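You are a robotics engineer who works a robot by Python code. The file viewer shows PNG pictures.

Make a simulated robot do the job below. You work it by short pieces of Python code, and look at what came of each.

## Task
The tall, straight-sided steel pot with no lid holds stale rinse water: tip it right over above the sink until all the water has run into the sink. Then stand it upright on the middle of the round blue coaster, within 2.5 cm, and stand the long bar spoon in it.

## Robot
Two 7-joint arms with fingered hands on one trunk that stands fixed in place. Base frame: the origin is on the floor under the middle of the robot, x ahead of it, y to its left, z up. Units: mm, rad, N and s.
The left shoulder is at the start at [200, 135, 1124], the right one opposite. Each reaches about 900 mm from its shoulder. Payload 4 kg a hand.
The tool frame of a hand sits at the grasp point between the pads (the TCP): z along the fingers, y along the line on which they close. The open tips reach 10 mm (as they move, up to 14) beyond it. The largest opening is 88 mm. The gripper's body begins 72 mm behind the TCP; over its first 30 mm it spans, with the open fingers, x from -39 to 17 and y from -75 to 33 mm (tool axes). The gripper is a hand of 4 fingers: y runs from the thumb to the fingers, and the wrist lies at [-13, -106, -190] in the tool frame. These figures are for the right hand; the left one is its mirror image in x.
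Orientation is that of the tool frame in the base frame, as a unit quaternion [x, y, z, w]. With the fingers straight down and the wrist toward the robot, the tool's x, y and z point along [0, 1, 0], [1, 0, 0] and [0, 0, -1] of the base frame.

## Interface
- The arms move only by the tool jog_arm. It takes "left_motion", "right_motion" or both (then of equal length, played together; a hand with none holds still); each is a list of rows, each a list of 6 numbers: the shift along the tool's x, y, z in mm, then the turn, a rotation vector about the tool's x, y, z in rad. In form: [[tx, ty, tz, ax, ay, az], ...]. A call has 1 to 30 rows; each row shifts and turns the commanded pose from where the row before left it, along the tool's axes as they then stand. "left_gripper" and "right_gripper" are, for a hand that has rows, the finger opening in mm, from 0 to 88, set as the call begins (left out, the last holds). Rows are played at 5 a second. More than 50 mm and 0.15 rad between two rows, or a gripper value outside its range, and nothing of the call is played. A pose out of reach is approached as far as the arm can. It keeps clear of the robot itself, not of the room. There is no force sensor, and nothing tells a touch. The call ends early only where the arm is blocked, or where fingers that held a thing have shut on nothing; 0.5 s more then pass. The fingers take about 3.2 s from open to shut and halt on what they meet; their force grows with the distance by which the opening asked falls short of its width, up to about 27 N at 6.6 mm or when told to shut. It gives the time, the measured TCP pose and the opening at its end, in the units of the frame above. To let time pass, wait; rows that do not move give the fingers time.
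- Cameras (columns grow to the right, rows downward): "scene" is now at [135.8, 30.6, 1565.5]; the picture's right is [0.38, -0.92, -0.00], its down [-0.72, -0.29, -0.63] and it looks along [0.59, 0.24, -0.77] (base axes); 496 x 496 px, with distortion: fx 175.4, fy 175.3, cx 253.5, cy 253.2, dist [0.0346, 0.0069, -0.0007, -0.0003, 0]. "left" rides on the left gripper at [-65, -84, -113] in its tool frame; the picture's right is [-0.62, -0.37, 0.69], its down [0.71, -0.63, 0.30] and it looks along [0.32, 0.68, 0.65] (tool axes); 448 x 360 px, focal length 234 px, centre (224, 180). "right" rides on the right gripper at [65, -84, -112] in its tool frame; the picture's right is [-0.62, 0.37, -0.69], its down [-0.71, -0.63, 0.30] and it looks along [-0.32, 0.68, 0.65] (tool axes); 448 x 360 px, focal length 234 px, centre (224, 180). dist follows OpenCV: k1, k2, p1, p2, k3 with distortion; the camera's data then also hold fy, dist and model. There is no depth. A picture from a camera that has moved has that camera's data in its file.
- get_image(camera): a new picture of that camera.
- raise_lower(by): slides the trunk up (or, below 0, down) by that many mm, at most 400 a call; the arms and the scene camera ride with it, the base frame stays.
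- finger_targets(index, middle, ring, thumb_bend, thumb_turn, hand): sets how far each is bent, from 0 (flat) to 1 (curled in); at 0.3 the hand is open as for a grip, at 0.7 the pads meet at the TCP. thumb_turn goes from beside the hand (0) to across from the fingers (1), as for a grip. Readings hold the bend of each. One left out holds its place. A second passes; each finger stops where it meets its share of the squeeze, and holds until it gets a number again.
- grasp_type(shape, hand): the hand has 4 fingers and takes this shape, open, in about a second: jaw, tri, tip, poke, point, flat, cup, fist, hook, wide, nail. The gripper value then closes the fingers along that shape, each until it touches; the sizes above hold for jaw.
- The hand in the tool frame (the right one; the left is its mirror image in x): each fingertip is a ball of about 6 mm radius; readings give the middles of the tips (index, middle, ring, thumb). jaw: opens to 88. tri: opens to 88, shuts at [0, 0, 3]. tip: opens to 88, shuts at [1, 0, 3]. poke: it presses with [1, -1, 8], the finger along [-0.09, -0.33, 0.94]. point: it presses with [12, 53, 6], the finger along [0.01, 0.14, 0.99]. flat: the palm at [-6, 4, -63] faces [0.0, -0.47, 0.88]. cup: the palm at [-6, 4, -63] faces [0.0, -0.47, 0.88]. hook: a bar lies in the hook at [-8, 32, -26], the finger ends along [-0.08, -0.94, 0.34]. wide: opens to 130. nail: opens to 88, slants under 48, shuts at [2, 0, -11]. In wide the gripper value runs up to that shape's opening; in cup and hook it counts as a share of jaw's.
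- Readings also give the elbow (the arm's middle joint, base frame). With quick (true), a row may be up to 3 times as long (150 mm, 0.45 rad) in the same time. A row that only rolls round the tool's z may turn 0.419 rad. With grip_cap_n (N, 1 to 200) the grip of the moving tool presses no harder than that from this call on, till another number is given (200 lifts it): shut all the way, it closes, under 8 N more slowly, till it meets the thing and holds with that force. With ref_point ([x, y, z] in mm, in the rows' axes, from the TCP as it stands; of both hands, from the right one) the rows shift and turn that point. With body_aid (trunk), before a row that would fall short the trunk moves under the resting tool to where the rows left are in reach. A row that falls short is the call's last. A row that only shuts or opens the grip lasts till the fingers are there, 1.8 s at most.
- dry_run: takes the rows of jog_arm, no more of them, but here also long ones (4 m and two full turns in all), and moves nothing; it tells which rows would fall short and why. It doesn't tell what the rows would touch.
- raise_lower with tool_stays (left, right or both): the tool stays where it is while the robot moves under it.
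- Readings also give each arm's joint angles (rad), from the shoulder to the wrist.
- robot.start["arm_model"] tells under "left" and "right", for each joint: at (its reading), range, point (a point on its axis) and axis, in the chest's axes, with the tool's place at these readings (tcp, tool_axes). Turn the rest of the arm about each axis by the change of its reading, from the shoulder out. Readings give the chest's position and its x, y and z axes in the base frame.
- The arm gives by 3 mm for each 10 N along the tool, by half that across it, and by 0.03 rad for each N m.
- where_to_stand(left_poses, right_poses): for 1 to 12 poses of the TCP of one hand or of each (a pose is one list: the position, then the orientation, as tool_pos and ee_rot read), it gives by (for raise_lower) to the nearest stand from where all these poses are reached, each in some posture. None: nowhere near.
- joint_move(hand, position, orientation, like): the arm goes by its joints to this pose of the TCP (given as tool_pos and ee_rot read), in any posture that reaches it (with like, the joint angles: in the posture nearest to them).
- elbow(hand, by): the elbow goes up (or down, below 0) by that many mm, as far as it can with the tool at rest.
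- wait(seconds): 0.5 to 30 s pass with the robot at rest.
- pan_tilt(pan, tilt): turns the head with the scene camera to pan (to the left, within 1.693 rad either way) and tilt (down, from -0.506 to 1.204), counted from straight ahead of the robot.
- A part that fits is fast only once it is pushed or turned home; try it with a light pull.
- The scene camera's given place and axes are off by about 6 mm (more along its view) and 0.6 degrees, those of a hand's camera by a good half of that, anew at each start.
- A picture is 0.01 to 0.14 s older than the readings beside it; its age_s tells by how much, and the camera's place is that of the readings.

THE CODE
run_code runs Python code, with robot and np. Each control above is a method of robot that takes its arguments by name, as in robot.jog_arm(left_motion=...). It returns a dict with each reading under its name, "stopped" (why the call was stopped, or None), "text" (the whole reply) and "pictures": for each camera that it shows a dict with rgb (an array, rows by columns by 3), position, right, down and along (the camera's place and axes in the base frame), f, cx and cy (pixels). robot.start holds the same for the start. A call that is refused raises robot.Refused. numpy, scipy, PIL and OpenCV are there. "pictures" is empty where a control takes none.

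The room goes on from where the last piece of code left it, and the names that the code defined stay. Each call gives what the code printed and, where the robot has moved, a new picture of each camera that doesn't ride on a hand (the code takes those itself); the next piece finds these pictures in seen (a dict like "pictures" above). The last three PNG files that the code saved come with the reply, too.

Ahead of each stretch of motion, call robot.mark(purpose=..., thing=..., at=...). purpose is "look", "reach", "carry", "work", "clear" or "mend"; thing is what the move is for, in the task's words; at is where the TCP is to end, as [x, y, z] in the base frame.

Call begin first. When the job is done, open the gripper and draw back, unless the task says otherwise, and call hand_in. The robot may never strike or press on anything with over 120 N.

Request:
begin()

```text
The code runs in /workdir/runs/start0.
time: 0.0
left_tool_pos: [590.0, 305.0, 1272.5]
left_ee_rot: [0.708, 0.707, -0.001, 0.0]
left_gripper_width: 87.7
left_shape: jaw
left_bend: [0.3, 0.3, 0.3, 0.3, 0.97]
left_fingertips: [[-5.5, 48.7, 2.3], [9.0, 50.3, 3.2], [22.6, 49.4, -0.4], [0.5, -50.4, 0.9]]
left_joint angles: [0.496, -0.059, -0.077, 1.813, 0.435, 0.871, -0.768]
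left_elbow: [213.1, 145.0, 1485.9]
right_tool_pos: [563.0, -244.6, 1196.3]
right_ee_rot: [0.707, 0.707, -0.001, -0.001]
right_gripper_width: 87.7
right_shape: jaw
right_bend: [0.3, 0.3, 0.3, 0.3, 0.97]
right_fingertips: [[5.3, 48.4, 1.8], [-8.6, 50.4, 3.5], [-22.7, 51.0, -0.3], [0.4, -50.1, 1.4]]
right_joint angles: [0.499, -0.164, 0.049, 2.166, 0.496, 0.602, -0.784]
right_elbow: [179.4, -122.7, 1485.9]
trunk travel left (down, up): [-579.0, 191.0]
chest position: [200.3, -0.0, 1124.2]
chest axes: [[1.0, 0.0002, -0.0011], [-0.0002, 1.0, -0.0001], [0.0011, 0.0001, 1.0]]
head pan, tilt: [0.391, 0.883]
at 0 s; pictures: scene
```

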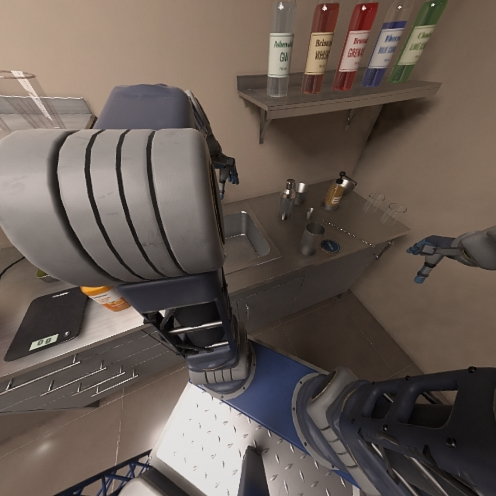

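```python
from PIL import Image
import cv2, json
print(robot.start.keys())
print(robot.start['arm_model'])
def save(name, rgb, box=None, s=3):
    im=Image.fromarray(rgb)
    if box: im=im.crop(box)
    im=im.resize((int(im.width*s),int(im.height*s)),Image.LANCZOS)
    im.save(name)
p=robot.start['pictures']['scene']
print({k:v for k,v in p.items() if k!='rgb'})
save('a.png',p['rgb'],(200,140,440,300),5)
for c in ['left','right']:
    r=robot.get_image(camera=c)
    q=r['pictures'][c]
    print({k:v for k,v in q.items() if k!='rgb'})
    save(c+'.png',q['rgb'],None,2)
```

```text
dict_keys(['stopped', 'text', 'time', 'left_tool_pos', 'left_ee_rot', 'left_gripper_width', 'left_shape', 'left_bend', 'left_fingertips', 'left_joint angles', 'left_elbow', 'right_tool_pos', 'right_ee_rot', 'right_gripper_width', 'right_shape', 'right_bend', 'right_fingertips', 'right_joint angles', 'right_elbow', 'trunk travel left (down, up)', 'chest position', 'chest axes', 'head pan, tilt', 'pictures', 'arm_model'])
{'left': {'at': [0.49567, -0.05864, -0.07679, 1.81375, 0.43494, 0.87092, -0.76829], 'range': [[-2.16421, 2.16421], [-1.46608, 2.05949], [-2.56563, 2.56563], [0.03491, 2.56563], [-2.86234, 2.86234], [-2.00713, 2.00713], [-3.00197, 3.00197]], 'point': [[-1.1, 134.9, -149.5], [-1.2, 134.9, 0.5], [-6.9, 131.9, 108.4], [10.9, 144.9, 362.5], [101.0, 203.1, 380.2], [280.8, 318.7, 340.5], [322.9, 318.7, 284.7]], 'axis': [[-0.0011, -0.0001, 1.0], [-0.4757, 0.8796, -0.0005], [0.0526, 0.0279, -0.9982], [-0.5416, 0.8406, -0.005], [-0.827, -0.5317, 0.1825], [-0.5547, 0.719, -0.4188], [-0.6026, -0.0001, 0.798]], 'slides': [False, False, False, False, False, False, False], 'tcp': [386.9, 306.1, 150.8], 'tool_axes': [[-0.0002, 1.0, 0.0], [1.0, 0.0002, 0.001], [0.001, 0.0, -1.0]]}, 'right': {'at':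 [0.50004, -0.16441, 0.04922, 2.1656, 0.4955, 0.60144, -0.784], 'range': [[-2.16421, 2.16421], [-1.46608, 2.05949], [-2.56563, 2.56563], [0.03491, 2.56563], [-2.86234, 2.86234], [-2.00713, 2.00713], [-3.00197, 3.00197]], 'point': [[-1.1, -135.1, -149.5], [-1.2, -135.1, 0.5], [-16.9, -126.6, 107.1], [-20.5, -122.7, 362.1], [77.0, -170.0, 353.1], [254.5, -256.8, 262.6], [296.7, -256.8, 206.7]], 'axis': [[0.0011, 0.0001, -1.0], [0.4794, 0.8776, 0.0006], [-0.1447, 0.0784, 0.9864], [0.4362, 0.8998, -0.0075], [0.8167, -0.3994, -0.4166], [0.5634, 0.7081, 0.4256], [0.6027, 0.0002, -0.798]], 'slides': [False, False, False, False, False, False, False], 'tcp': [360.6, -244.2, 72.9], 'tool_axes': [[-0.0002, 1.0, 0.0001], [1.0, 0.0002, 0.0011], [0.0011, 0.0001, -1.0]]}}
{'position': array([ 135.8,   30.6, 1565.5]), 'right': array([ 3.807e-01, -9.247e-01, -4.000e-04]), 'down': array([-0.7151, -0.2941, -0.6341]), 'along': array([ 0.5863,  0.2416, -0.7732]), 'f': 175.4, 'cx': 253.5, 'cy': 253.2, 'fy': 175.3, 'dist': array([ 0.0346,  0.0069, -0.0007, -0.0003,  0.    ]), 'model': 'radial', 'age_s': 0.12}
{'position': array([ 505.8,  241.4, 1386.2]), 'right': array([-0.3679, -0.6202, -0.6928]), 'down': array([-0.6319,  0.7134, -0.3031]), 'along': array([ 0.6822,  0.3263, -0.6543]), 'f': 233.7, 'cx': 224.0, 'cy': 180.0, 'age_s': 0.132}
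{'position': array([ 480.4, -179.6, 1306.8]), 'right': array([ 0.3691, -0.6201,  0.6923]), 'down': array([-0.6294, -0.7148, -0.3047]), 'along': array([ 0.6838, -0.3232, -0.6542]), 'f': 233.7, 'cx': 224.0, 'cy': 180.0, 'age_s': 0.115}
at 0 s; pictures: a.png, left.png, right.png
```

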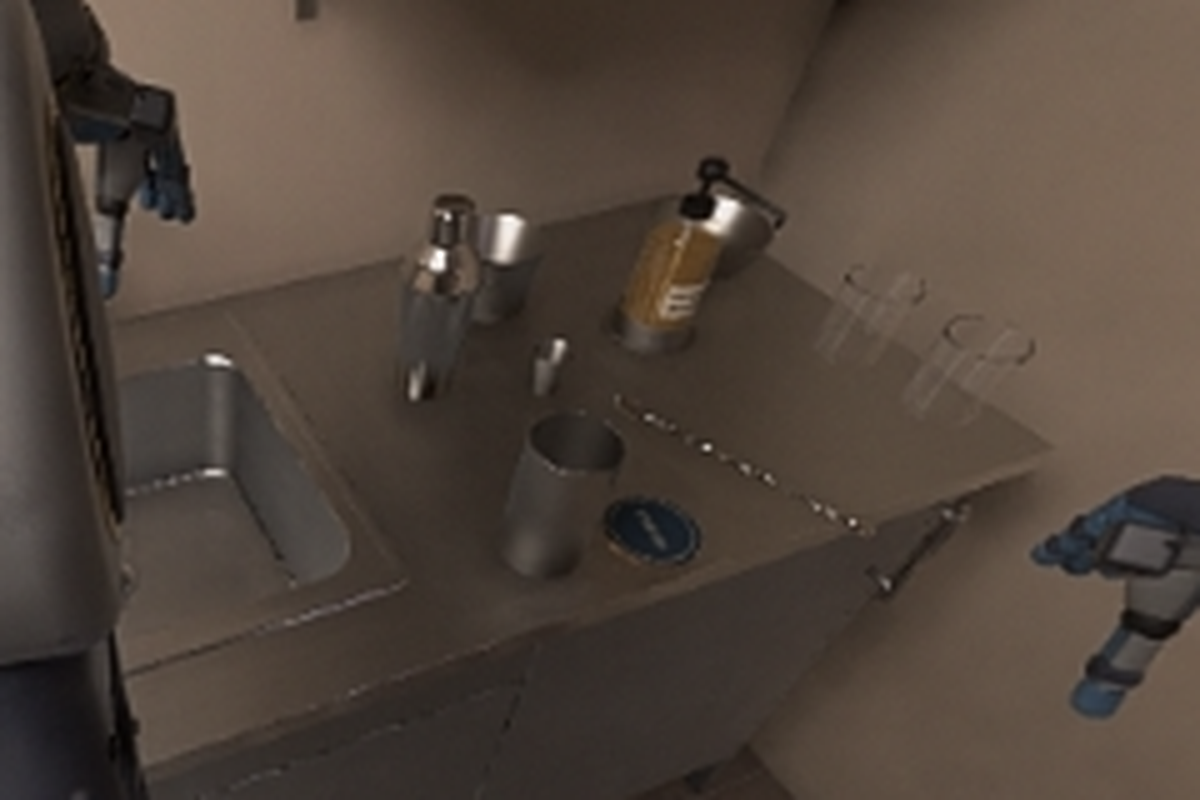

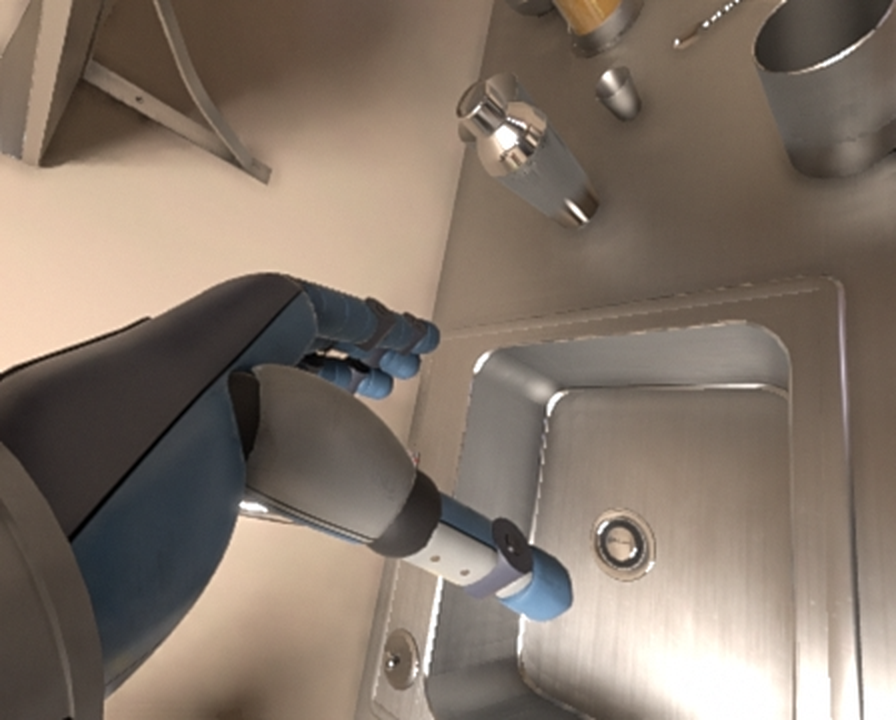

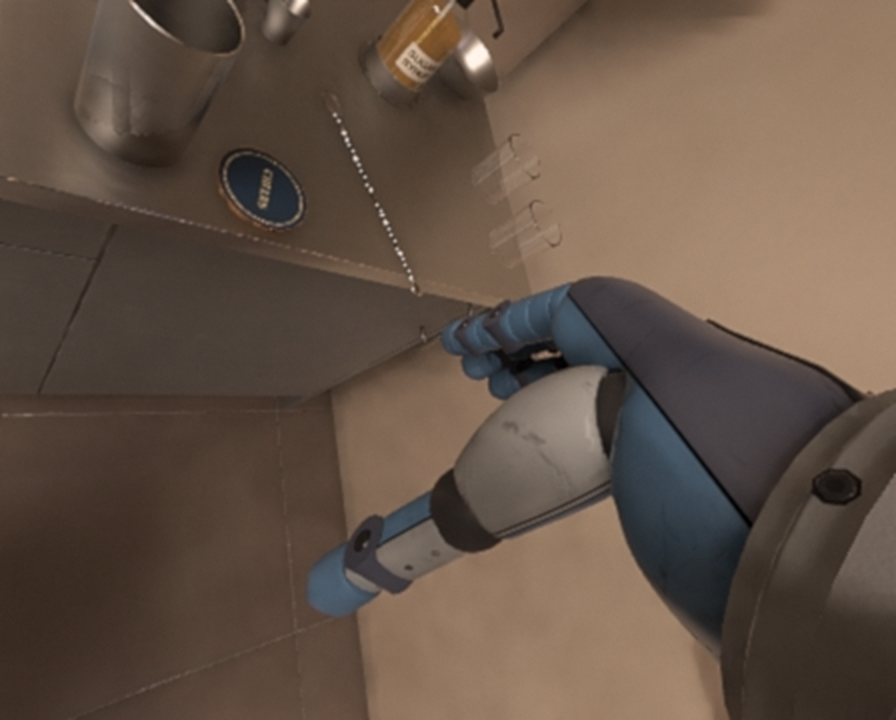

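```python
from scipy.spatial.transform import Rotation as Rot
from scipy.optimize import least_squares
from PIL import ImageDraw
np.set_printoptions(precision=3,suppress=True,linewidth=160)
def grab(c,n=1):
    qs=[robot.get_image(camera=c)['pictures'][c] for _ in range(n)]
    q=dict(qs[0]); q['rgb']=np.mean([x['rgb'].astype(float) for x in qs],0).round().astype(np.uint8)
    return q
def ray(p,u,v):
    if 'dist' in p and p['dist'] is not None:
        K=np.array([[p['f'],0,p['cx']],[0,p.get('fy',p['f']),p['cy']],[0,0,1.]])
        x,y=cv2.undistortPointsIter(np.array([[[u,v]]],float),K,np.array(p['dist'],float),None,None,(3,100,1e-9))[0,0] if hasattr(cv2,'undistortPointsIter') else cv2.undistortPoints(np.array([[[u,v]]],float),K,np.array(p['dist'],float))[0,0]
    else: x,y=(u-p['cx'])/p['f'],(v-p['cy'])/p['f']
    d=x*p['right']+y*p['down']+p['along']
    return np.array(p['position'],float),d/np.linalg.norm(d)
def proj(p,P):
    P=np.atleast_2d(np.array(P,float))-p['position']
    z=P@p['along']; x=P@p['right']/z; y=P@p['down']/z
    if 'dist' in p and p['dist'] is not None:
        k1,k2,p1,p2,k3=p['dist']; r2=x*x+y*y; k=1+k1*r2+k2*r2**2+k3*r2**3
        x,y=x*k+2*p1*x*y+p2*(r2+2*x*x), y*k+p1*(r2+2*y*y)+2*p2*x*y
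    return np.c_[x*p['f']+p['cx'],y*p.get('fy',p['f'])+p['cy']]
def onz(p,u,v,z):
    o,d=ray(p,u,v); return o+d*(z-o[2])/d[2]
def tri(*obs):
    A=np.zeros((3,3));b=np.zeros(3);rs=[ray(*o) for o in obs]
    for o,d in rs:
        M=np.eye(3)-np.outer(d,d);A+=M;b+=M@o
    X=np.linalg.solve(A,b)
    return X,[round(float(np.linalg.norm(np.cross(X-o,d))),1) for o,d in rs]
def crop(name,p,box,s,curves=[],gain=1.0,step=10):
    rgb=np.clip(p['rgb'].astype(float)*gain,0,255).astype(np.uint8)
    im=Image.fromarray(rgb).crop(box); im=im.resize((int(im.width*s),int(im.height*s)),Image.BICUBIC)
    d=ImageDraw.Draw(im)
    f=lambda u,v:((u-box[0]+.5)*s,(v-box[1]+.5)*s)
    for u in range(-(-box[0]//step)*step,box[2],step):
        x,_=f(u,0); d.line([(x,0),(x,6)],fill='yellow'); d.text((x-8,8),str(u),fill='yellow')
    for v in range(-(-box[1]//step)*step,box[3],step):
        _,y=f(0,v); d.line([(0,y),(6,y)],fill='yellow'); d.text((8,y-5),str(v),fill='yellow')
    for c in curves:
        for u,v in proj(p,c):
            x,y=f(u,v); d.ellipse([x-1,y-1,x+1,y+1],fill='lime')
    im.save(name)
S0=grab('scene',6);L0=grab('left',6);R0=grab('right',6)
crop('a.png',S0,(270,170,390,270),9,gain=1.6)
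crop('b.png',L0,(280,0,448,120),6,gain=1.2)
crop('c.png',R0,(20,0,230,160),5,gain=1.6)
```

```text
at 0 s; pictures: a.png, b.png, c.png
```

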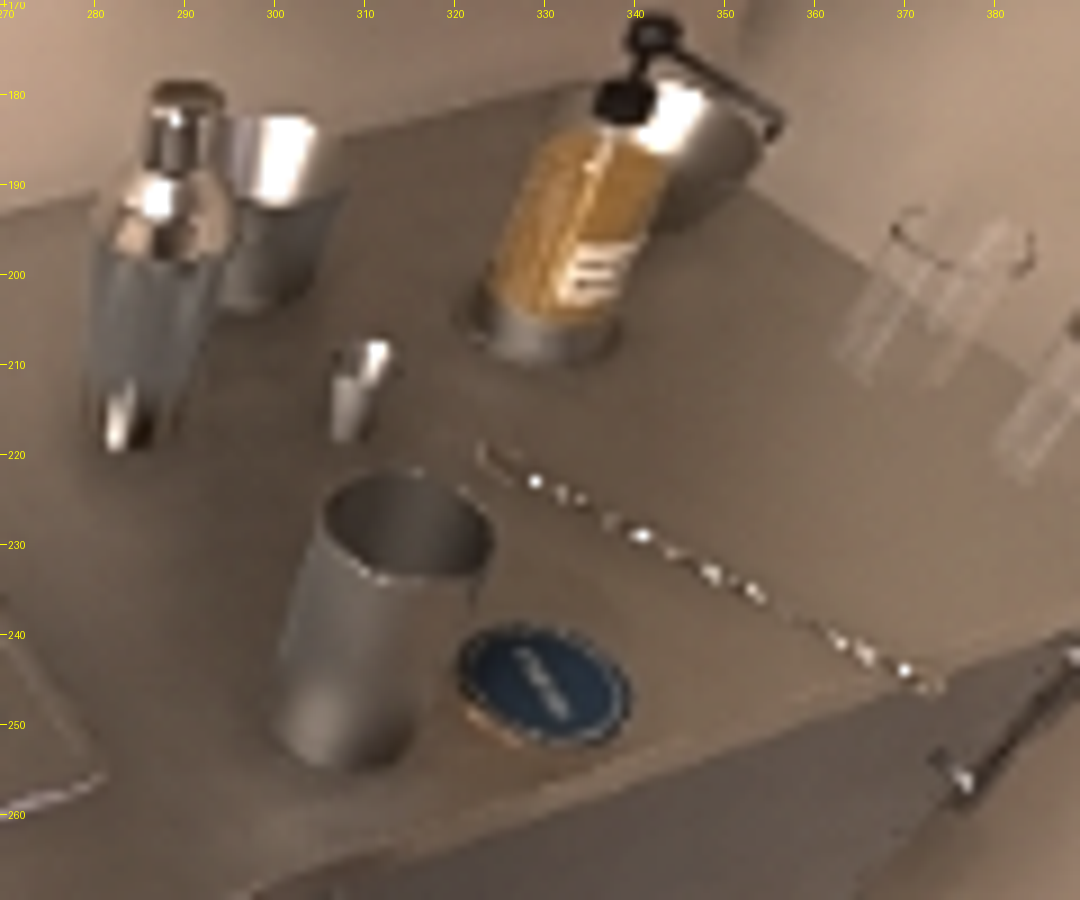

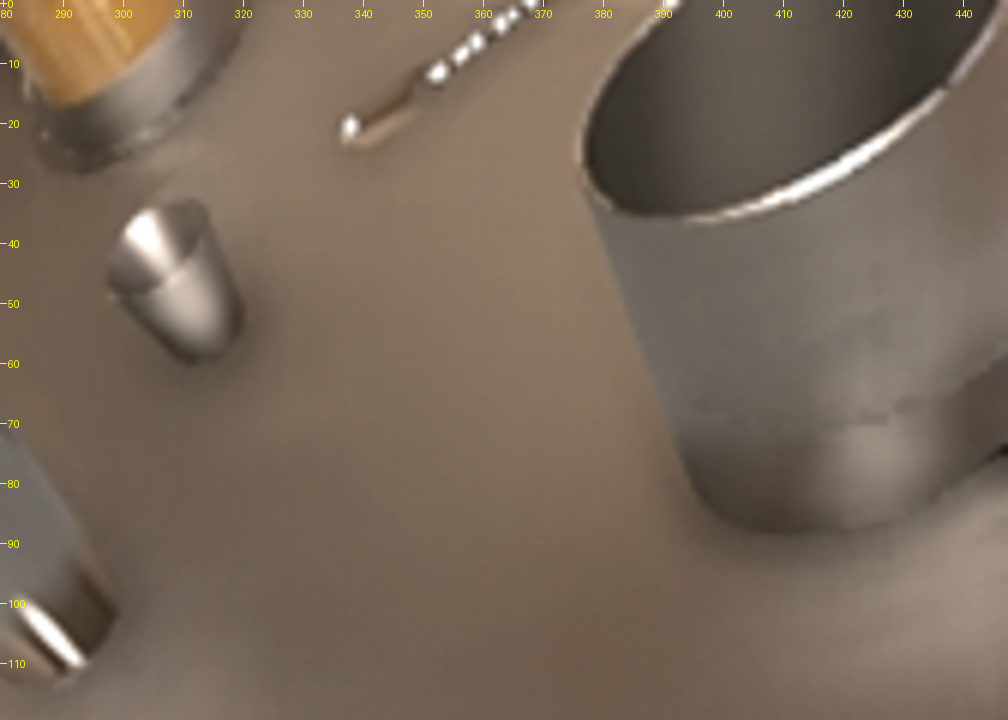

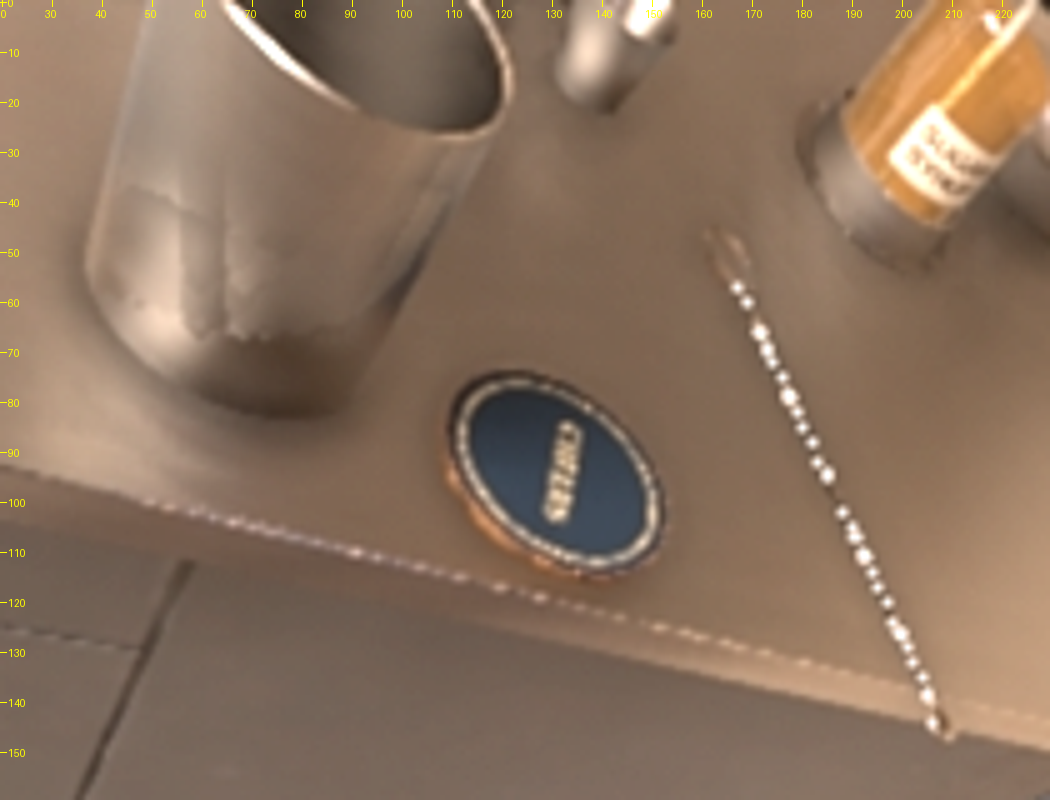

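```python
def cp(box,s,x,y): return (x/s-.5+box[0], y/s-.5+box[1])
s_=lambda x,y:(S0,)+cp((270,170),9,x,y)
l_=lambda x,y:(L0,)+cp((280,0),6,x,y)
r_=lambda x,y:(R0,)+cp((20,0),5,x,y)
print('coaster',tri(s_(544,684),r_(558,472)))
print('spoon bowl tip',tri(s_(480,447),r_(712,228),l_(343,137)))
print('spoon bowl tip LR',tri(r_(712,228),l_(343,137)))
print('spoon end',tri(s_(932,686),r_(940,726)))
print('jigger base',tri(s_(350,428),r_(592,88),l_(207,330)))
def circ(c,r,z,n=72):
    t=np.linspace(0,2*np.pi,n,endpoint=False); return np.c_[c[0]+r*np.cos(t),c[1]+r*np.sin(t),np.full(n,z)]
rim=[s_(322,518),s_(345,558),s_(385,580),s_(440,578),s_(480,568),s_(495,540),s_(465,490),s_(415,471),s_(360,478),
 l_(670,3),l_(615,62),l_(581,150),l_(610,205),l_(700,218),l_(790,195),l_(860,158),l_(945,88),l_(1000,10),
 r_(228,5),r_(290,65),r_(350,108),r_(450,136),r_(495,122),r_(508,80),r_(478,8)]
def res(x,obs):
    return [np.hypot(*(onz(*o,x[2])[:2]-x[:2]))-x[3] for o in obs]
f=least_squares(res,[800,0,1000,50],args=(rim,)); print(f.x,f.fun)
pot=f.x
```

```text
coaster (array([828.462, -95.207, 920.6  ]), [11.4, 11.4])
spoon bowl tip (array([1051.432,  -30.971,  905.719]), [19.1, 5.0, 16.3])
spoon bowl tip LR (array([1055.748,  -27.731,  913.977]), [7.2, 7.2])
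spoon end (array([ 853.425, -267.032,  965.676]), [11.7, 11.7])
jigger base (array([1054.214,   51.747,  895.241]), [19.9, 6.7, 14.0])
[ 796.396    2.73  1034.364   41.018] [  8.55   18.786  22.486  15.86   13.407   4.155 -13.072 -20.021 -13.634  18.698  16.944   9.937   1.452  -7.632 -11.368 -12.639 -11.113  -5.864  -1.944
  -7.998 -10.891 -12.97   -7.899  -0.605   7.375]
at 0 s; pictures: none, as the robot has not moved
```

```python
st=robot.get_image(camera='scene')
print(st['text'])
def pose(r,h): return np.array(r[h+'_tool_pos'],float),Rot.from_quat(r[h+'_ee_rot'])
def tips(r,h):
    p,R=pose(r,h); return p+R.apply(np.array(r[h+'_fingertips']))
st=robot.start
crop('a.png',S0,(390,215,496,300),9,[tips(st,'right')],gain=1.6)
crop('b.png',S0,(195,130,290,280),7,[tips(st,'left')],gain=1.6)
crop('c.png',R0,(130,120,330,330),5,[tips(st,'right')],gain=1.3)
```

```text
taken
at 0 s; pictures: a.png, b.png, c.png
```

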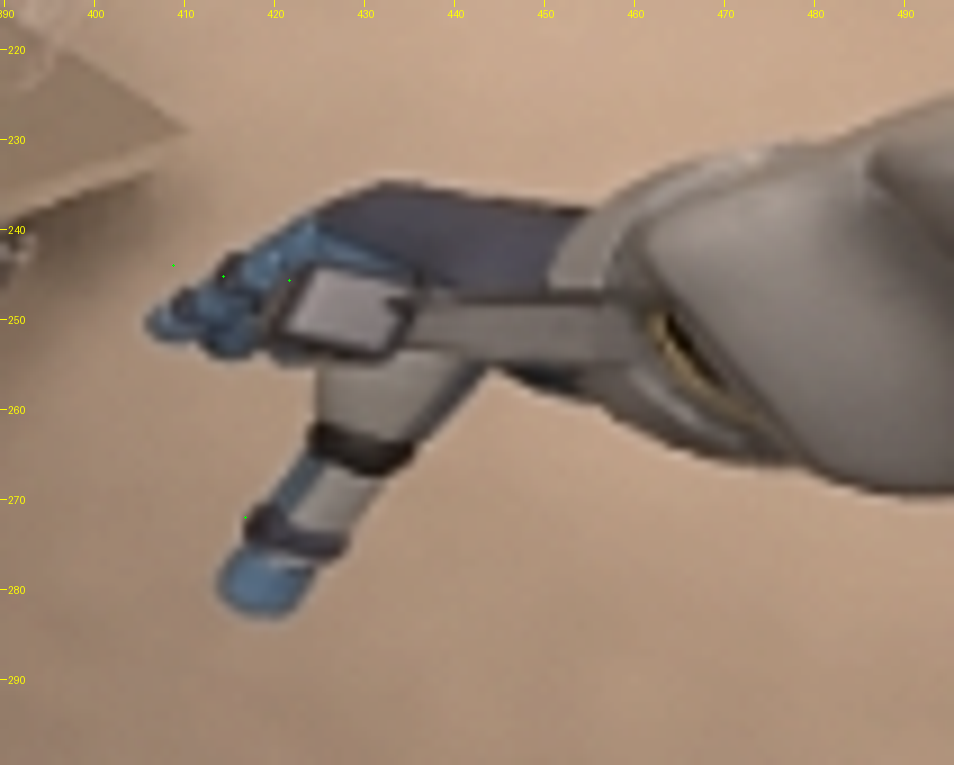

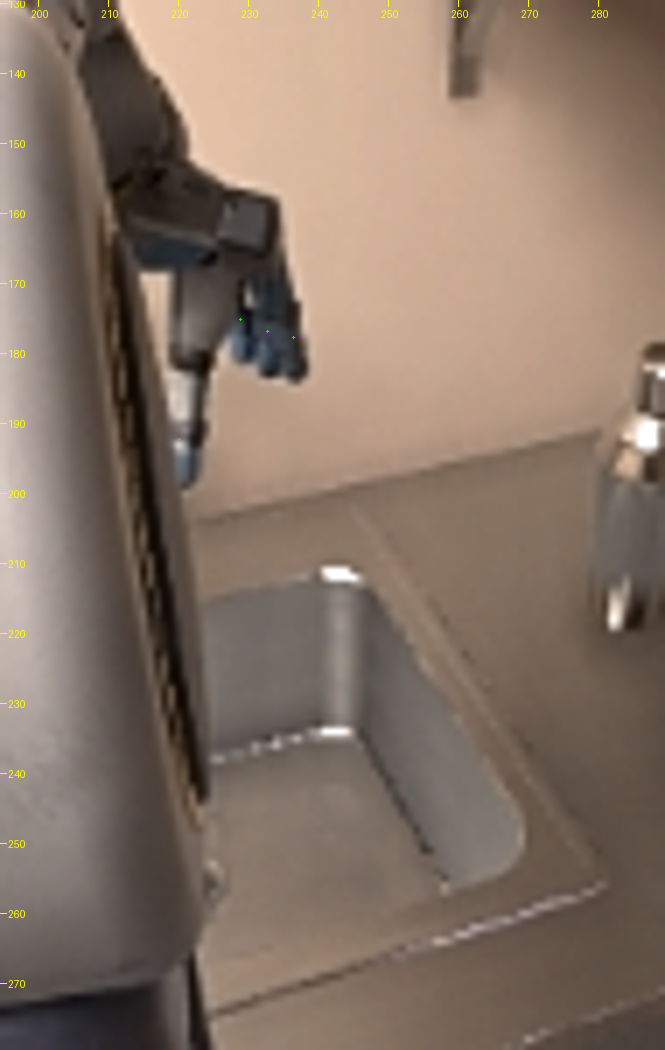

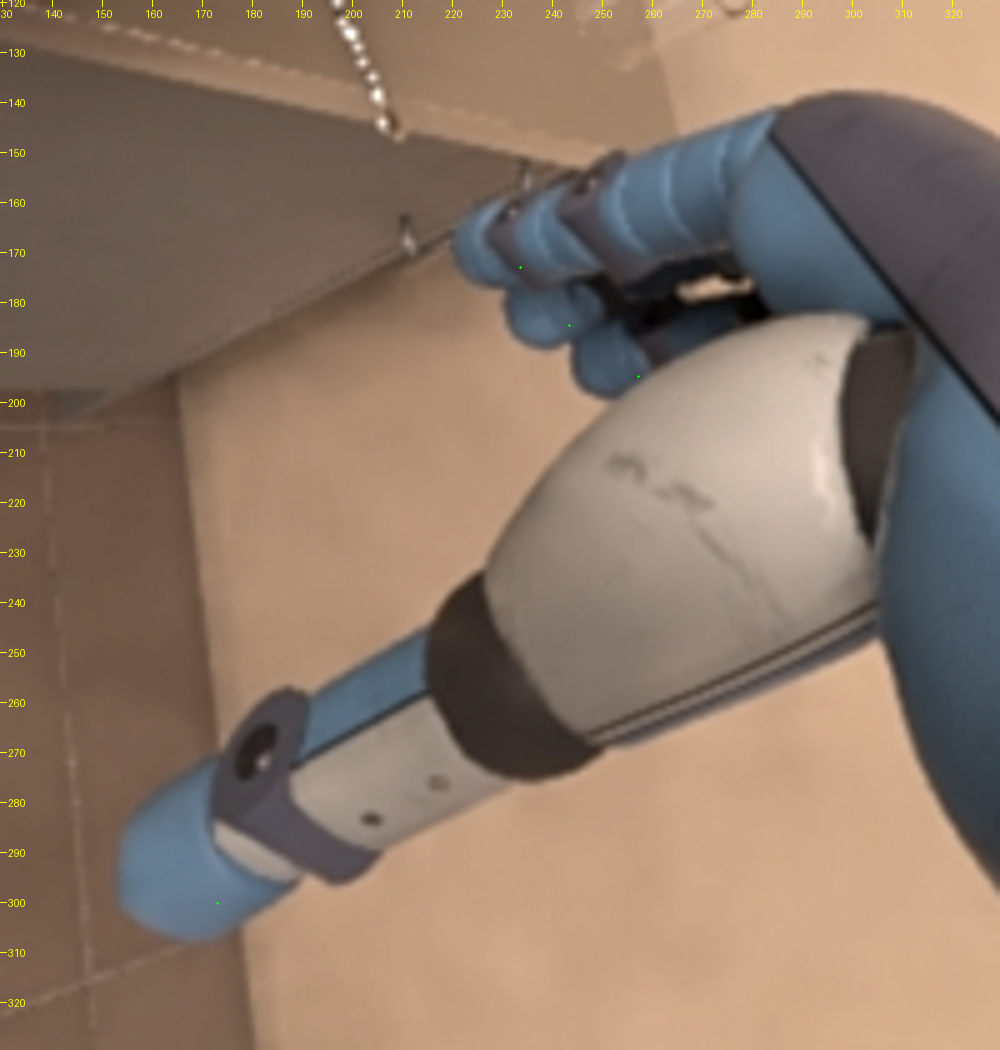

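```python
crop('a.png',L0,(150,130,330,330),5,[tips(st,'left')],gain=1.1)
crop('b.png',L0,(0,0,448,360),2.5,gain=1.1,step=20)
crop('c.png',S0,(215,50,450,330),4,gain=1.5,step=20)
print(proj(S0,tips(st,'right')),proj(S0,tips(st,'left')),proj(R0,tips(st,'right')),proj(L0,tips(st,'left')))
```

```text
[[408.789 243.962]
 [414.319 245.274]
 [421.633 245.625]
 [416.774 271.999]] [[236.358 177.685]
 [232.691 176.877]
 [228.829 175.152]
 [220.078 192.221]] [[233.647 172.935]
 [243.379 184.547]
 [257.253 194.885]
 [173.087 300.208]] [[218.367 170.682]
 [207.664 182.679]
 [194.989 193.741]
 [277.276 296.198]]
at 0 s; pictures: a.png, b.png, c.png
```

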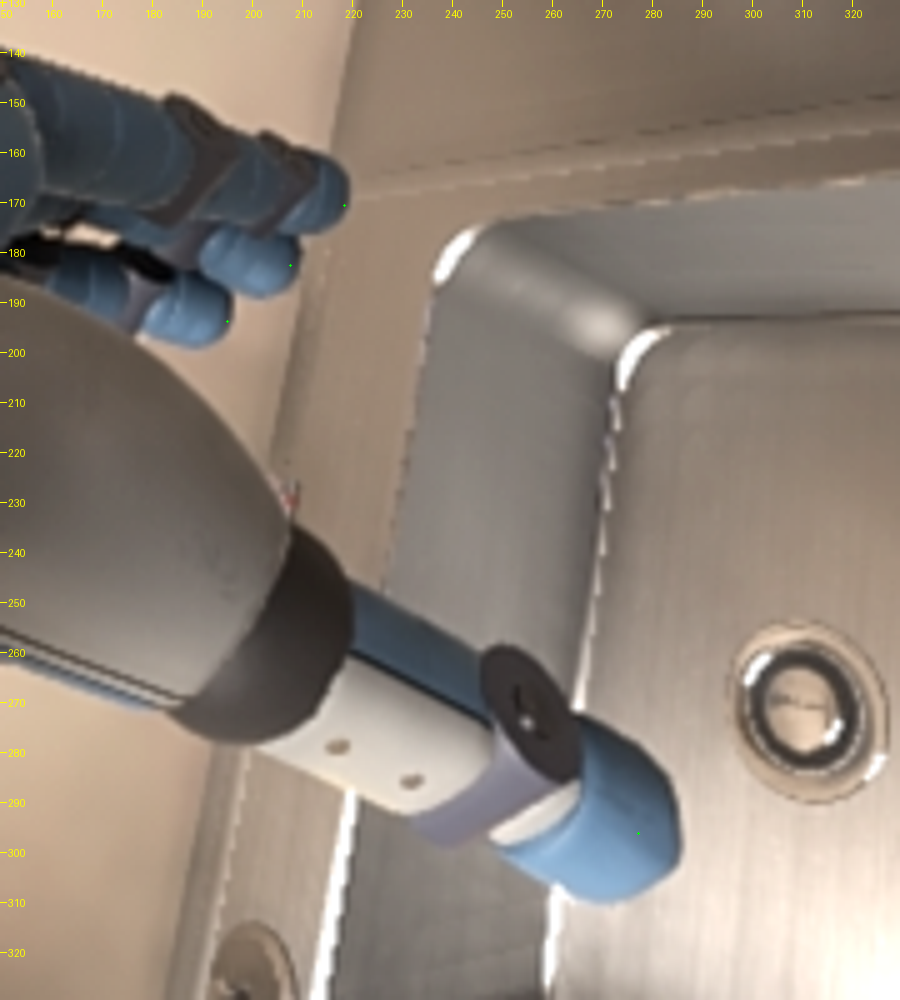

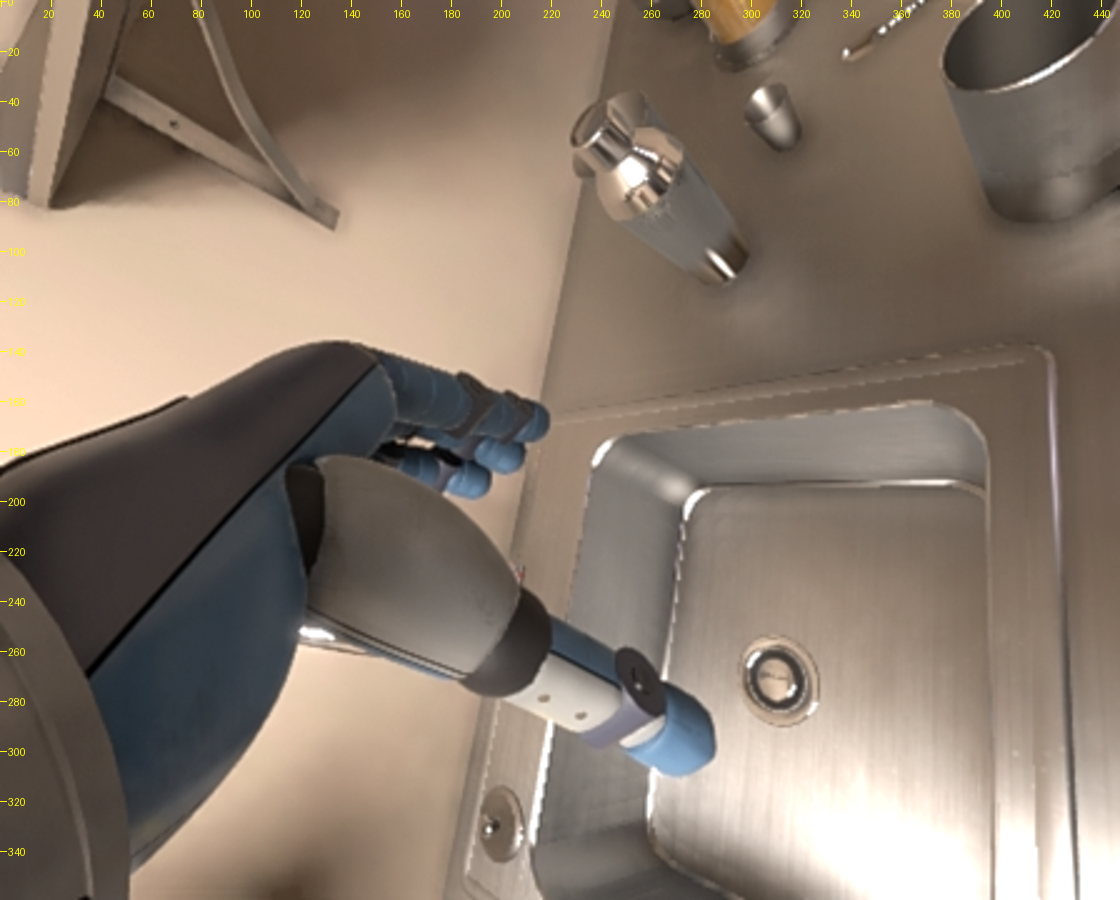

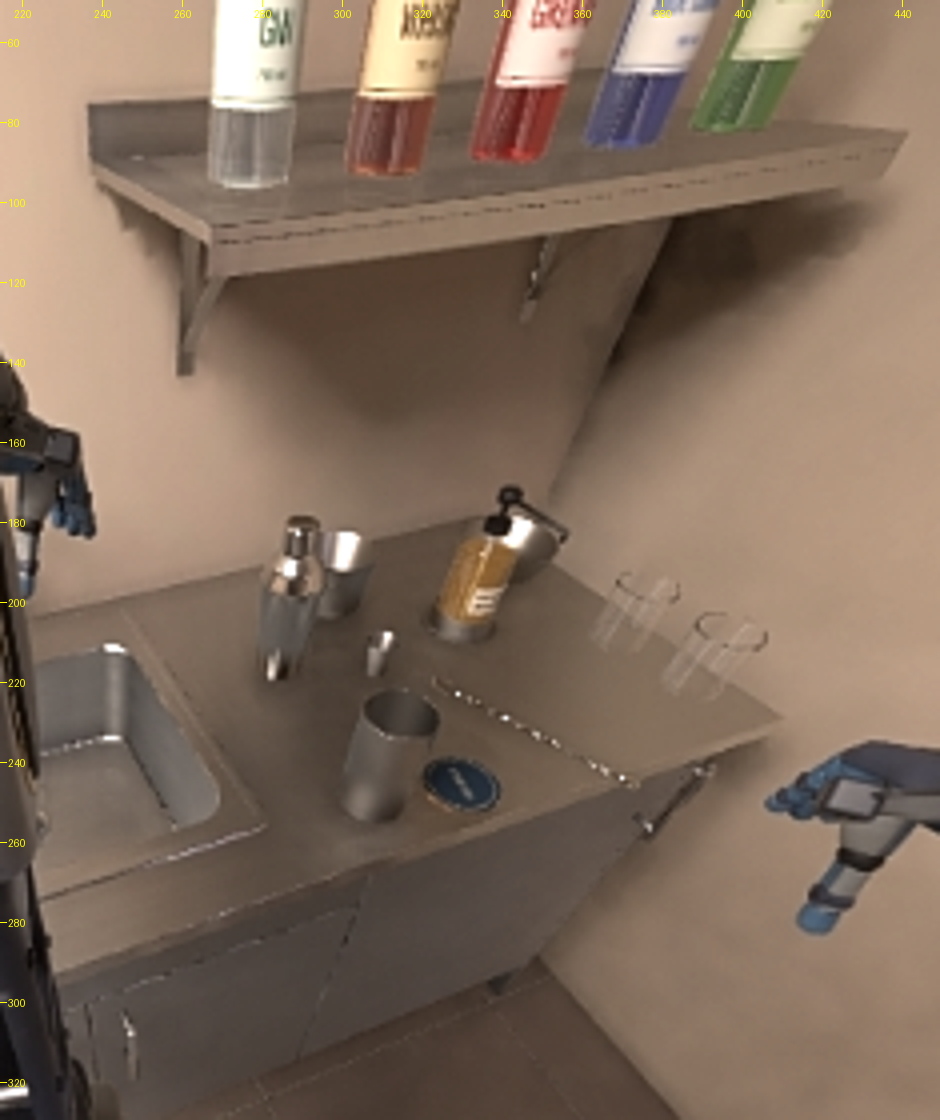

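```python
S0['n']='scene';L0['n']='left';R0['n']='right'
CAL={k:np.zeros(6) for k in ['scene','left','right']}
def cal(p,C=None):
    c=(C or CAL)[p['n']]
    M=np.c_[p['right'],p['down'],p['along']]
    q=dict(p); q['position']=p['position']+M@c[:3]
    M2=M@Rot.from_rotvec(c[3:]).as_matrix()
    q['right'],q['down'],q['along']=M2.T
    return q
s4=lambda x,y:(S0,)+cp((215,50),4,x,y)
l2=lambda x,y:(L0,)+cp((0,0),2.5,x,y)
r2=lambda x,y:(R0,)+cp((0,0),2,x,y)
s7=lambda x,y:(S0,)+cp((195,130),7,x,y)
known=[]
for p,h,uv in [(S0,'right',[(408.3,250.2),(414.4,251.6),(421.6,252.3),(418,279)]),(S0,'left',[(236.4,182.2),(232.9,181.6),(229.1,179.4),(220.8,197)]),
   (R0,'right',[(227.6,168.6),(238,181.5),(251.5,191.5),(165,295)]),(L0,'left',[(211.8,168.5),(202,181.5),(188.5,191.8),(273,297)])]:
    for i,(X,u) in enumerate(zip(tips(st,h),uv)): known.append((p,X,u,(0.6 if p is S0 else 1.3)*(2.5 if i==3 else 1)))
matches={'coaster':([s_(544,684),r_(558,472)],.4),
'bowl':([s_(480,447),r_(712,228),l_(343,137)],.8),
'end':([s_(932,686),r_(940,726)],.7),
'bracket':([s7(464,98),l2(337,222)],.6),
'sinkcorner':([s7(607,884),l2(1048,349)],1),
'shakertop':([s_(186,92),l2(592,122)],1),
'shelfbackcorner':([s4(95,180),l2(50,207)],1.5),
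'door':([s4(371,876),r_(187,565)],1.5),
'glass1':([s4(648,588),r2(524,157)],1),'glass2':([s4(731,631),r2(546,224)],1),
'pumpspout':([s_(770,138),r2(494,38)],1),
'handle':([s_(963,778),r2(423,336)],1.5),
}
def fit(known,matches,extra=None,nextra=[]):
    names=list(matches)
    x0=np.r_[np.concatenate([CAL[k] for k in CAL]),np.concatenate([tri(*matches[n][0])[0] for n in names]),nextra]
    def rs(x,verbose=False):
        C={k:x[6*i:6*i+6] for i,k in enumerate(CAL)}
        r=[]
        for k in C:
            sc=1 if k=='scene' else .55
            r+=list(C[k][:3]/(np.array([4.5,4.5,7])*sc))+list(C[k][3:]/(0.009*sc))
        for p,X,u,sg in known:
            e=proj(cal(p,C),X)[0]-u; r+=list(e/sg)
            if verbose: print('known',p['n'],e)
        for i,n in enumerate(names):
            X=x[18+3*i:21+3*i]; es=[]
            for p,u,v in matches[n][0]:
                e=proj(cal(p,C),X)[0]-(u,v); r+=list(e/matches[n][1]); es.append(e.round(1).tolist())
            if verbose: print(n,X.round(1),es)
        if extra: r+=list(extra(x[18+3*len(names):],C))
        return np.array(r)
    f=least_squares(rs,x0,loss='soft_l1',f_scale=2,x_scale='jac'); rs(f.x,True)
    return {k:f.x[6*i:6*i+6] for i,k in enumerate(CAL)},f.x[18+3*len(names):],f
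def ex(y,C):
    return [ (np.hypot(*(onz(cal(o[0],C),o[1],o[2],y[2])[:2]-y[:2]))-y[3])/(3 if o[0] is S0 else 1.5) for o in rim]
CAL,pot,f=fit(known,matches,ex,[800,0,1034,50]); print(CAL,pot,np.round(ex(pot,CAL),1))
```

```text
known scene [0.389 0.056]
known scene [-0.159  0.039]
known scene [-0.022 -0.201]
known scene [-1.022 -0.187]
known scene [0.178 0.014]
known scene [ 0.036 -0.232]
known scene [0.008 0.226]
known scene [-0.692 -0.415]
known right [0.401 0.867]
known right [-0.107 -0.344]
known right [ 0.292 -0.009]
known right [ 0.039 -0.482]
known left [0.798 0.207]
known left [-0.113 -0.49 ]
known left [0.536 0.528]
known left [-2.193 -0.11 ]
coaster [855.4 -94.5 911.4] [[0.0, -0.1], [-0.0, 0.0]]
bowl [1060.2  -31.2  907.3] [[0.3, 0.1], [0.4, -0.3], [0.3, 0.5]]
end [ 927.3 -287.4  919.7] [[0.0, -0.1], [-0.0, 0.1]]
bracket [1162.8  414.7 1212.1] [[-0.1, -0.1], [0.1, -0.0]]
sinkcorner [700.1 113.5 903.5] [[0.1, -0.1], [0.0, 0.0]]
shakertop [ 993.9  188.6 1129.6] [[-0.2, 0.9], [-0.3, -0.2]]
shelfbackcorner [1067.6  492.4 1412.8] [[-0.4, -0.0], [0.1, -0.1]]
door [777.  -25.  785.8] [[-0.2, -1.4], [-0.2, 0.5]]
glass1 [1264.3 -271.4  994.5] [[0.1, -0.1], [-0.1, 0.0]]
glass2 [1189.5 -368.1  994.5] [[-0.0, 0.0], [0.0, 0.0]]
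pumpspout [1151.9 -121.3 1091. ] [[-0.1, 0.1], [0.1, -0.0]]
handle [1102.2 -410.7  705.9] [[-0.1, -0.5], [-0.1, 0.3]]
{'scene': array([ 1.142, -5.204,  2.303,  0.016,  0.001, -0.01 ]), 'left': array([ 3.648,  0.911,  3.552, -0.003,  0.004,  0.003]), 'right': array([ 3.765,  2.464, -0.474, -0.001,  0.003,  0.001])} [ 795.495    6.265 1043.368   41.651] [-0.   0.4  0.8 -1.1 -0.1 -0.1  0.6  0.5 -0.8  0.1  0.1 -0.2 -0.2 -0.1  0.4  0.3 -0.1 -0.3 -0.2 -0.3  0.4 -0.2  0.   0.1 -0.2]
at 0 s; pictures: none, as the robot has not moved
```

```python
S,L,R=cal(S0),cal(L0),cal(R0)
ZC=904
cur=[circ(pot,pot[3],pot[2]),circ(pot,pot[3],ZC),circ([855.4,-94.5],48,911)]
crop('a.png',R,(20,0,230,160),5,cur,gain=1.6)
crop('b.png',L,(280,0,448,120),6,cur,gain=1.2)
def ortho(p,z,xr,yr,res=1.0,gain=1.5,grid=100):
    xs=np.arange(xr[1],xr[0],-res); ys=np.arange(yr[1],yr[0],-res)
    X,Y=np.meshgrid(xs,ys,indexing='ij'); P=np.c_[X.ravel(),Y.ravel(),np.full(X.size,z)]
    uv=proj(p,P); uv[(P-p['position'])@p['along']<=0]=-99
    uv=uv.reshape(*X.shape,2).astype(np.float32)
    im=cv2.remap(p['rgb'],uv[...,0],uv[...,1],cv2.INTER_CUBIC)
    im=Image.fromarray(np.clip(im*float(gain),0,255).astype(np.uint8)); d=ImageDraw.Draw(im)
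    for x in range(-(-xr[0]//grid)*grid,xr[1],grid):
        for y in range(-(-yr[0]//grid)*grid,yr[1],grid):
            u,v=(yr[1]-y)/res,(xr[1]-x)/res; d.line([u-3,v,u+3,v],fill='yellow');d.line([u,v-3,u,v+3],fill='yellow'); d.text((u+2,v+2),f'{x},{y}',fill='yellow')
    return im
a=ortho(S,ZC,(400,1500),(-600,800),1.2); a.save('c.png')
```

```text
at 0 s; pictures: a.png, b.png, c.png
```

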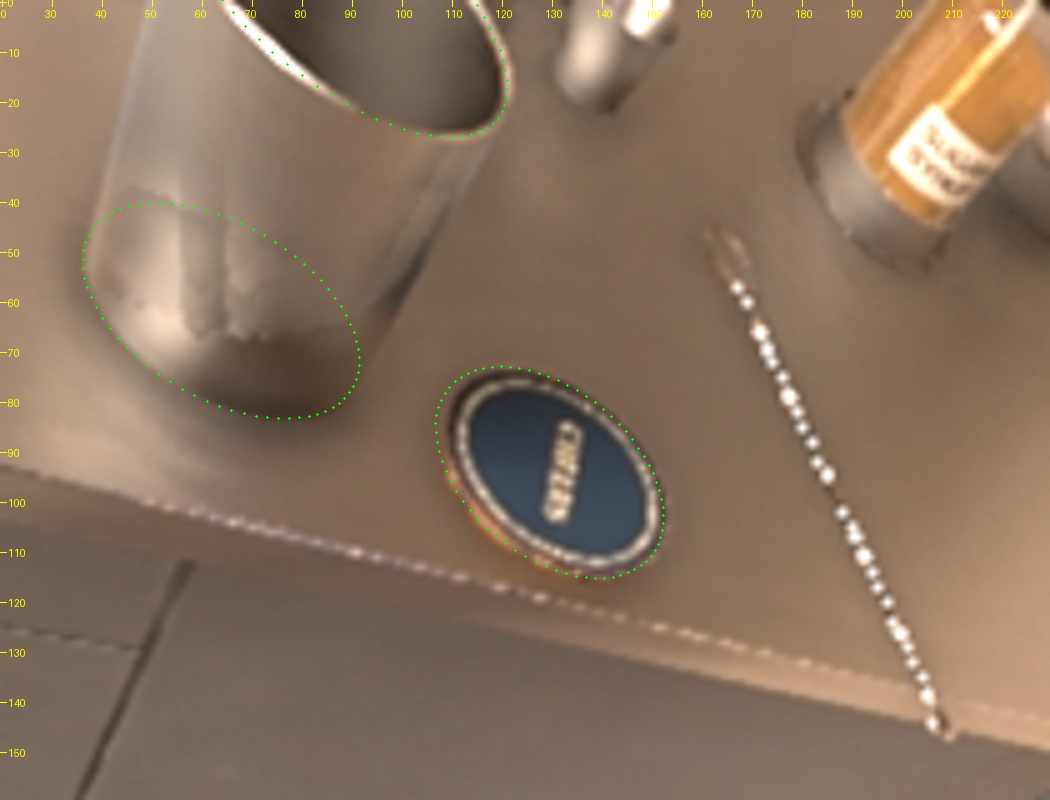

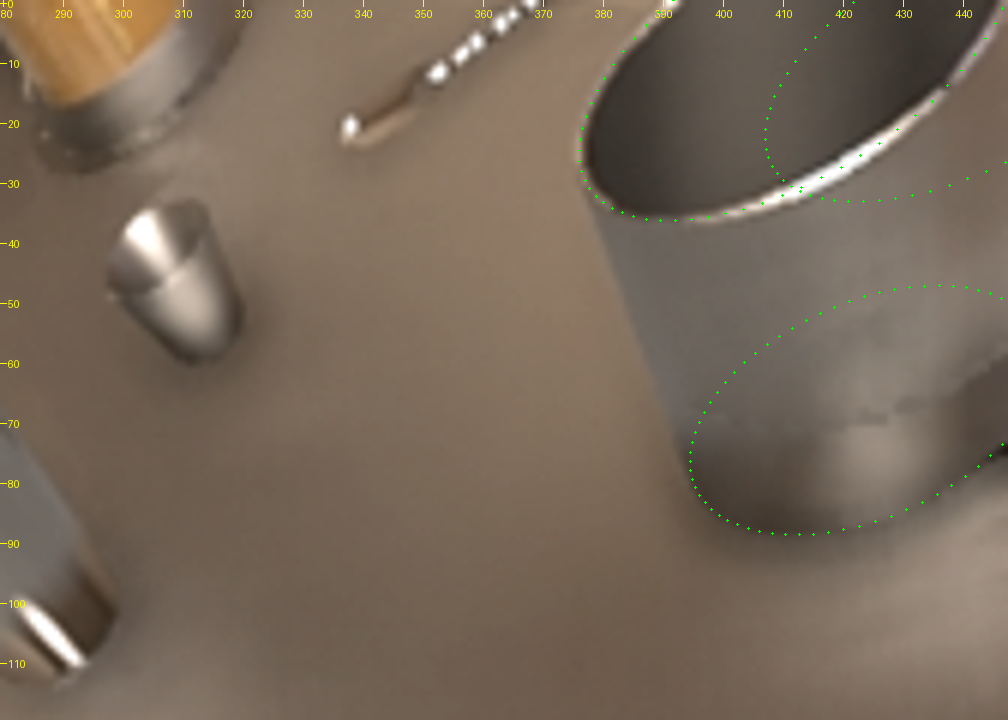

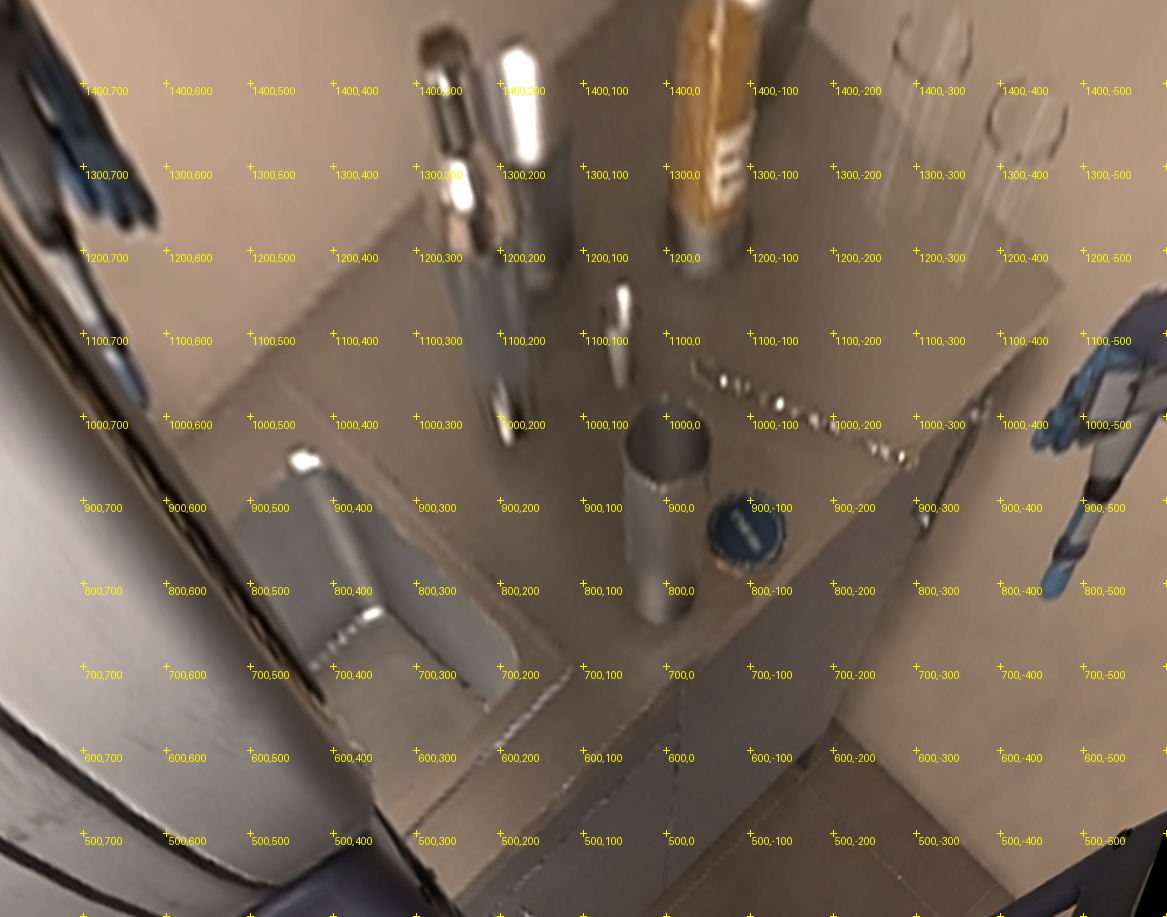

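```python
pR,RR=pose(st,'right')
for n,a,b in [('thumb tip',(418,279),(165,295)),('IP',(422.3,273.5),(189,278)),('MCP',(429.5,264),(232,254)),('base',(436,250),(310,208)),('iDIP',(411,248),(234,168)),('iPIP',(416,245.5),(250,163)),('iMCP',(426,241),(288,158))]:
    X,e=tri((S,)+a,(R,)+b); 
    o,d=ray(R,*b); o=RR.inv().apply(o-pR); d=RR.inv().apply(d)
    print(n,RR.inv().apply(X-pR).round(1),e,[ (o+d*(xx-o[0])/d[0]).round(0) for xx in (0,5,10)])
a=ortho(L,ZC,(300,1300),(-200,900),1.1,gain=1.0); a.save('a.png')
crop('b.png',L,(80,180,260,360),6,gain=1.1)
crop('c.png',R,(200,110,448,360),4,gain=1.6)
```

```text
thumb tip [ -0.1 -50.6   0.6] [0.8, 0.8] [array([  0., -50.,   2.]), array([  5., -53.,  -7.]), array([ 10., -56., -17.])]
IP [ -1.4 -41.6 -11.7] [1.5, 1.5] [array([  0., -41., -11.]), array([  5., -45., -20.]), array([ 10., -48., -28.])]
MCP [ -3.1 -28.8 -33.9] [1.5, 1.5] [array([  0., -30., -35.]), array([  5., -35., -42.]), array([ 10., -39., -48.])]
base [ 15.6 -32.6 -81.4] [1.7, 1.7] [array([  0., -12., -71.]), array([  5., -18., -75.]), array([ 10., -24., -78.])]
iDIP [ 6.6 44.9 -8.4] [1.4, 1.4] [array([ 0., 58.,  4.]), array([ 5., 47., -5.]), array([ 10.,  35., -15.])]
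iPIP [  6.1  40.3 -24.7] [0.4, 0.4] [array([ -0.,  54., -15.]), array([  5.,  43., -23.]), array([ 10.,  31., -31.])]
iMCP [  9.1  20.3 -59.3] [0.7, 0.7] [array([  0.,  37., -51.]), array([  5.,  27., -56.]), array([ 10.,  17., -61.])]
at 0 s; pictures: a.png, b.png, c.png
```

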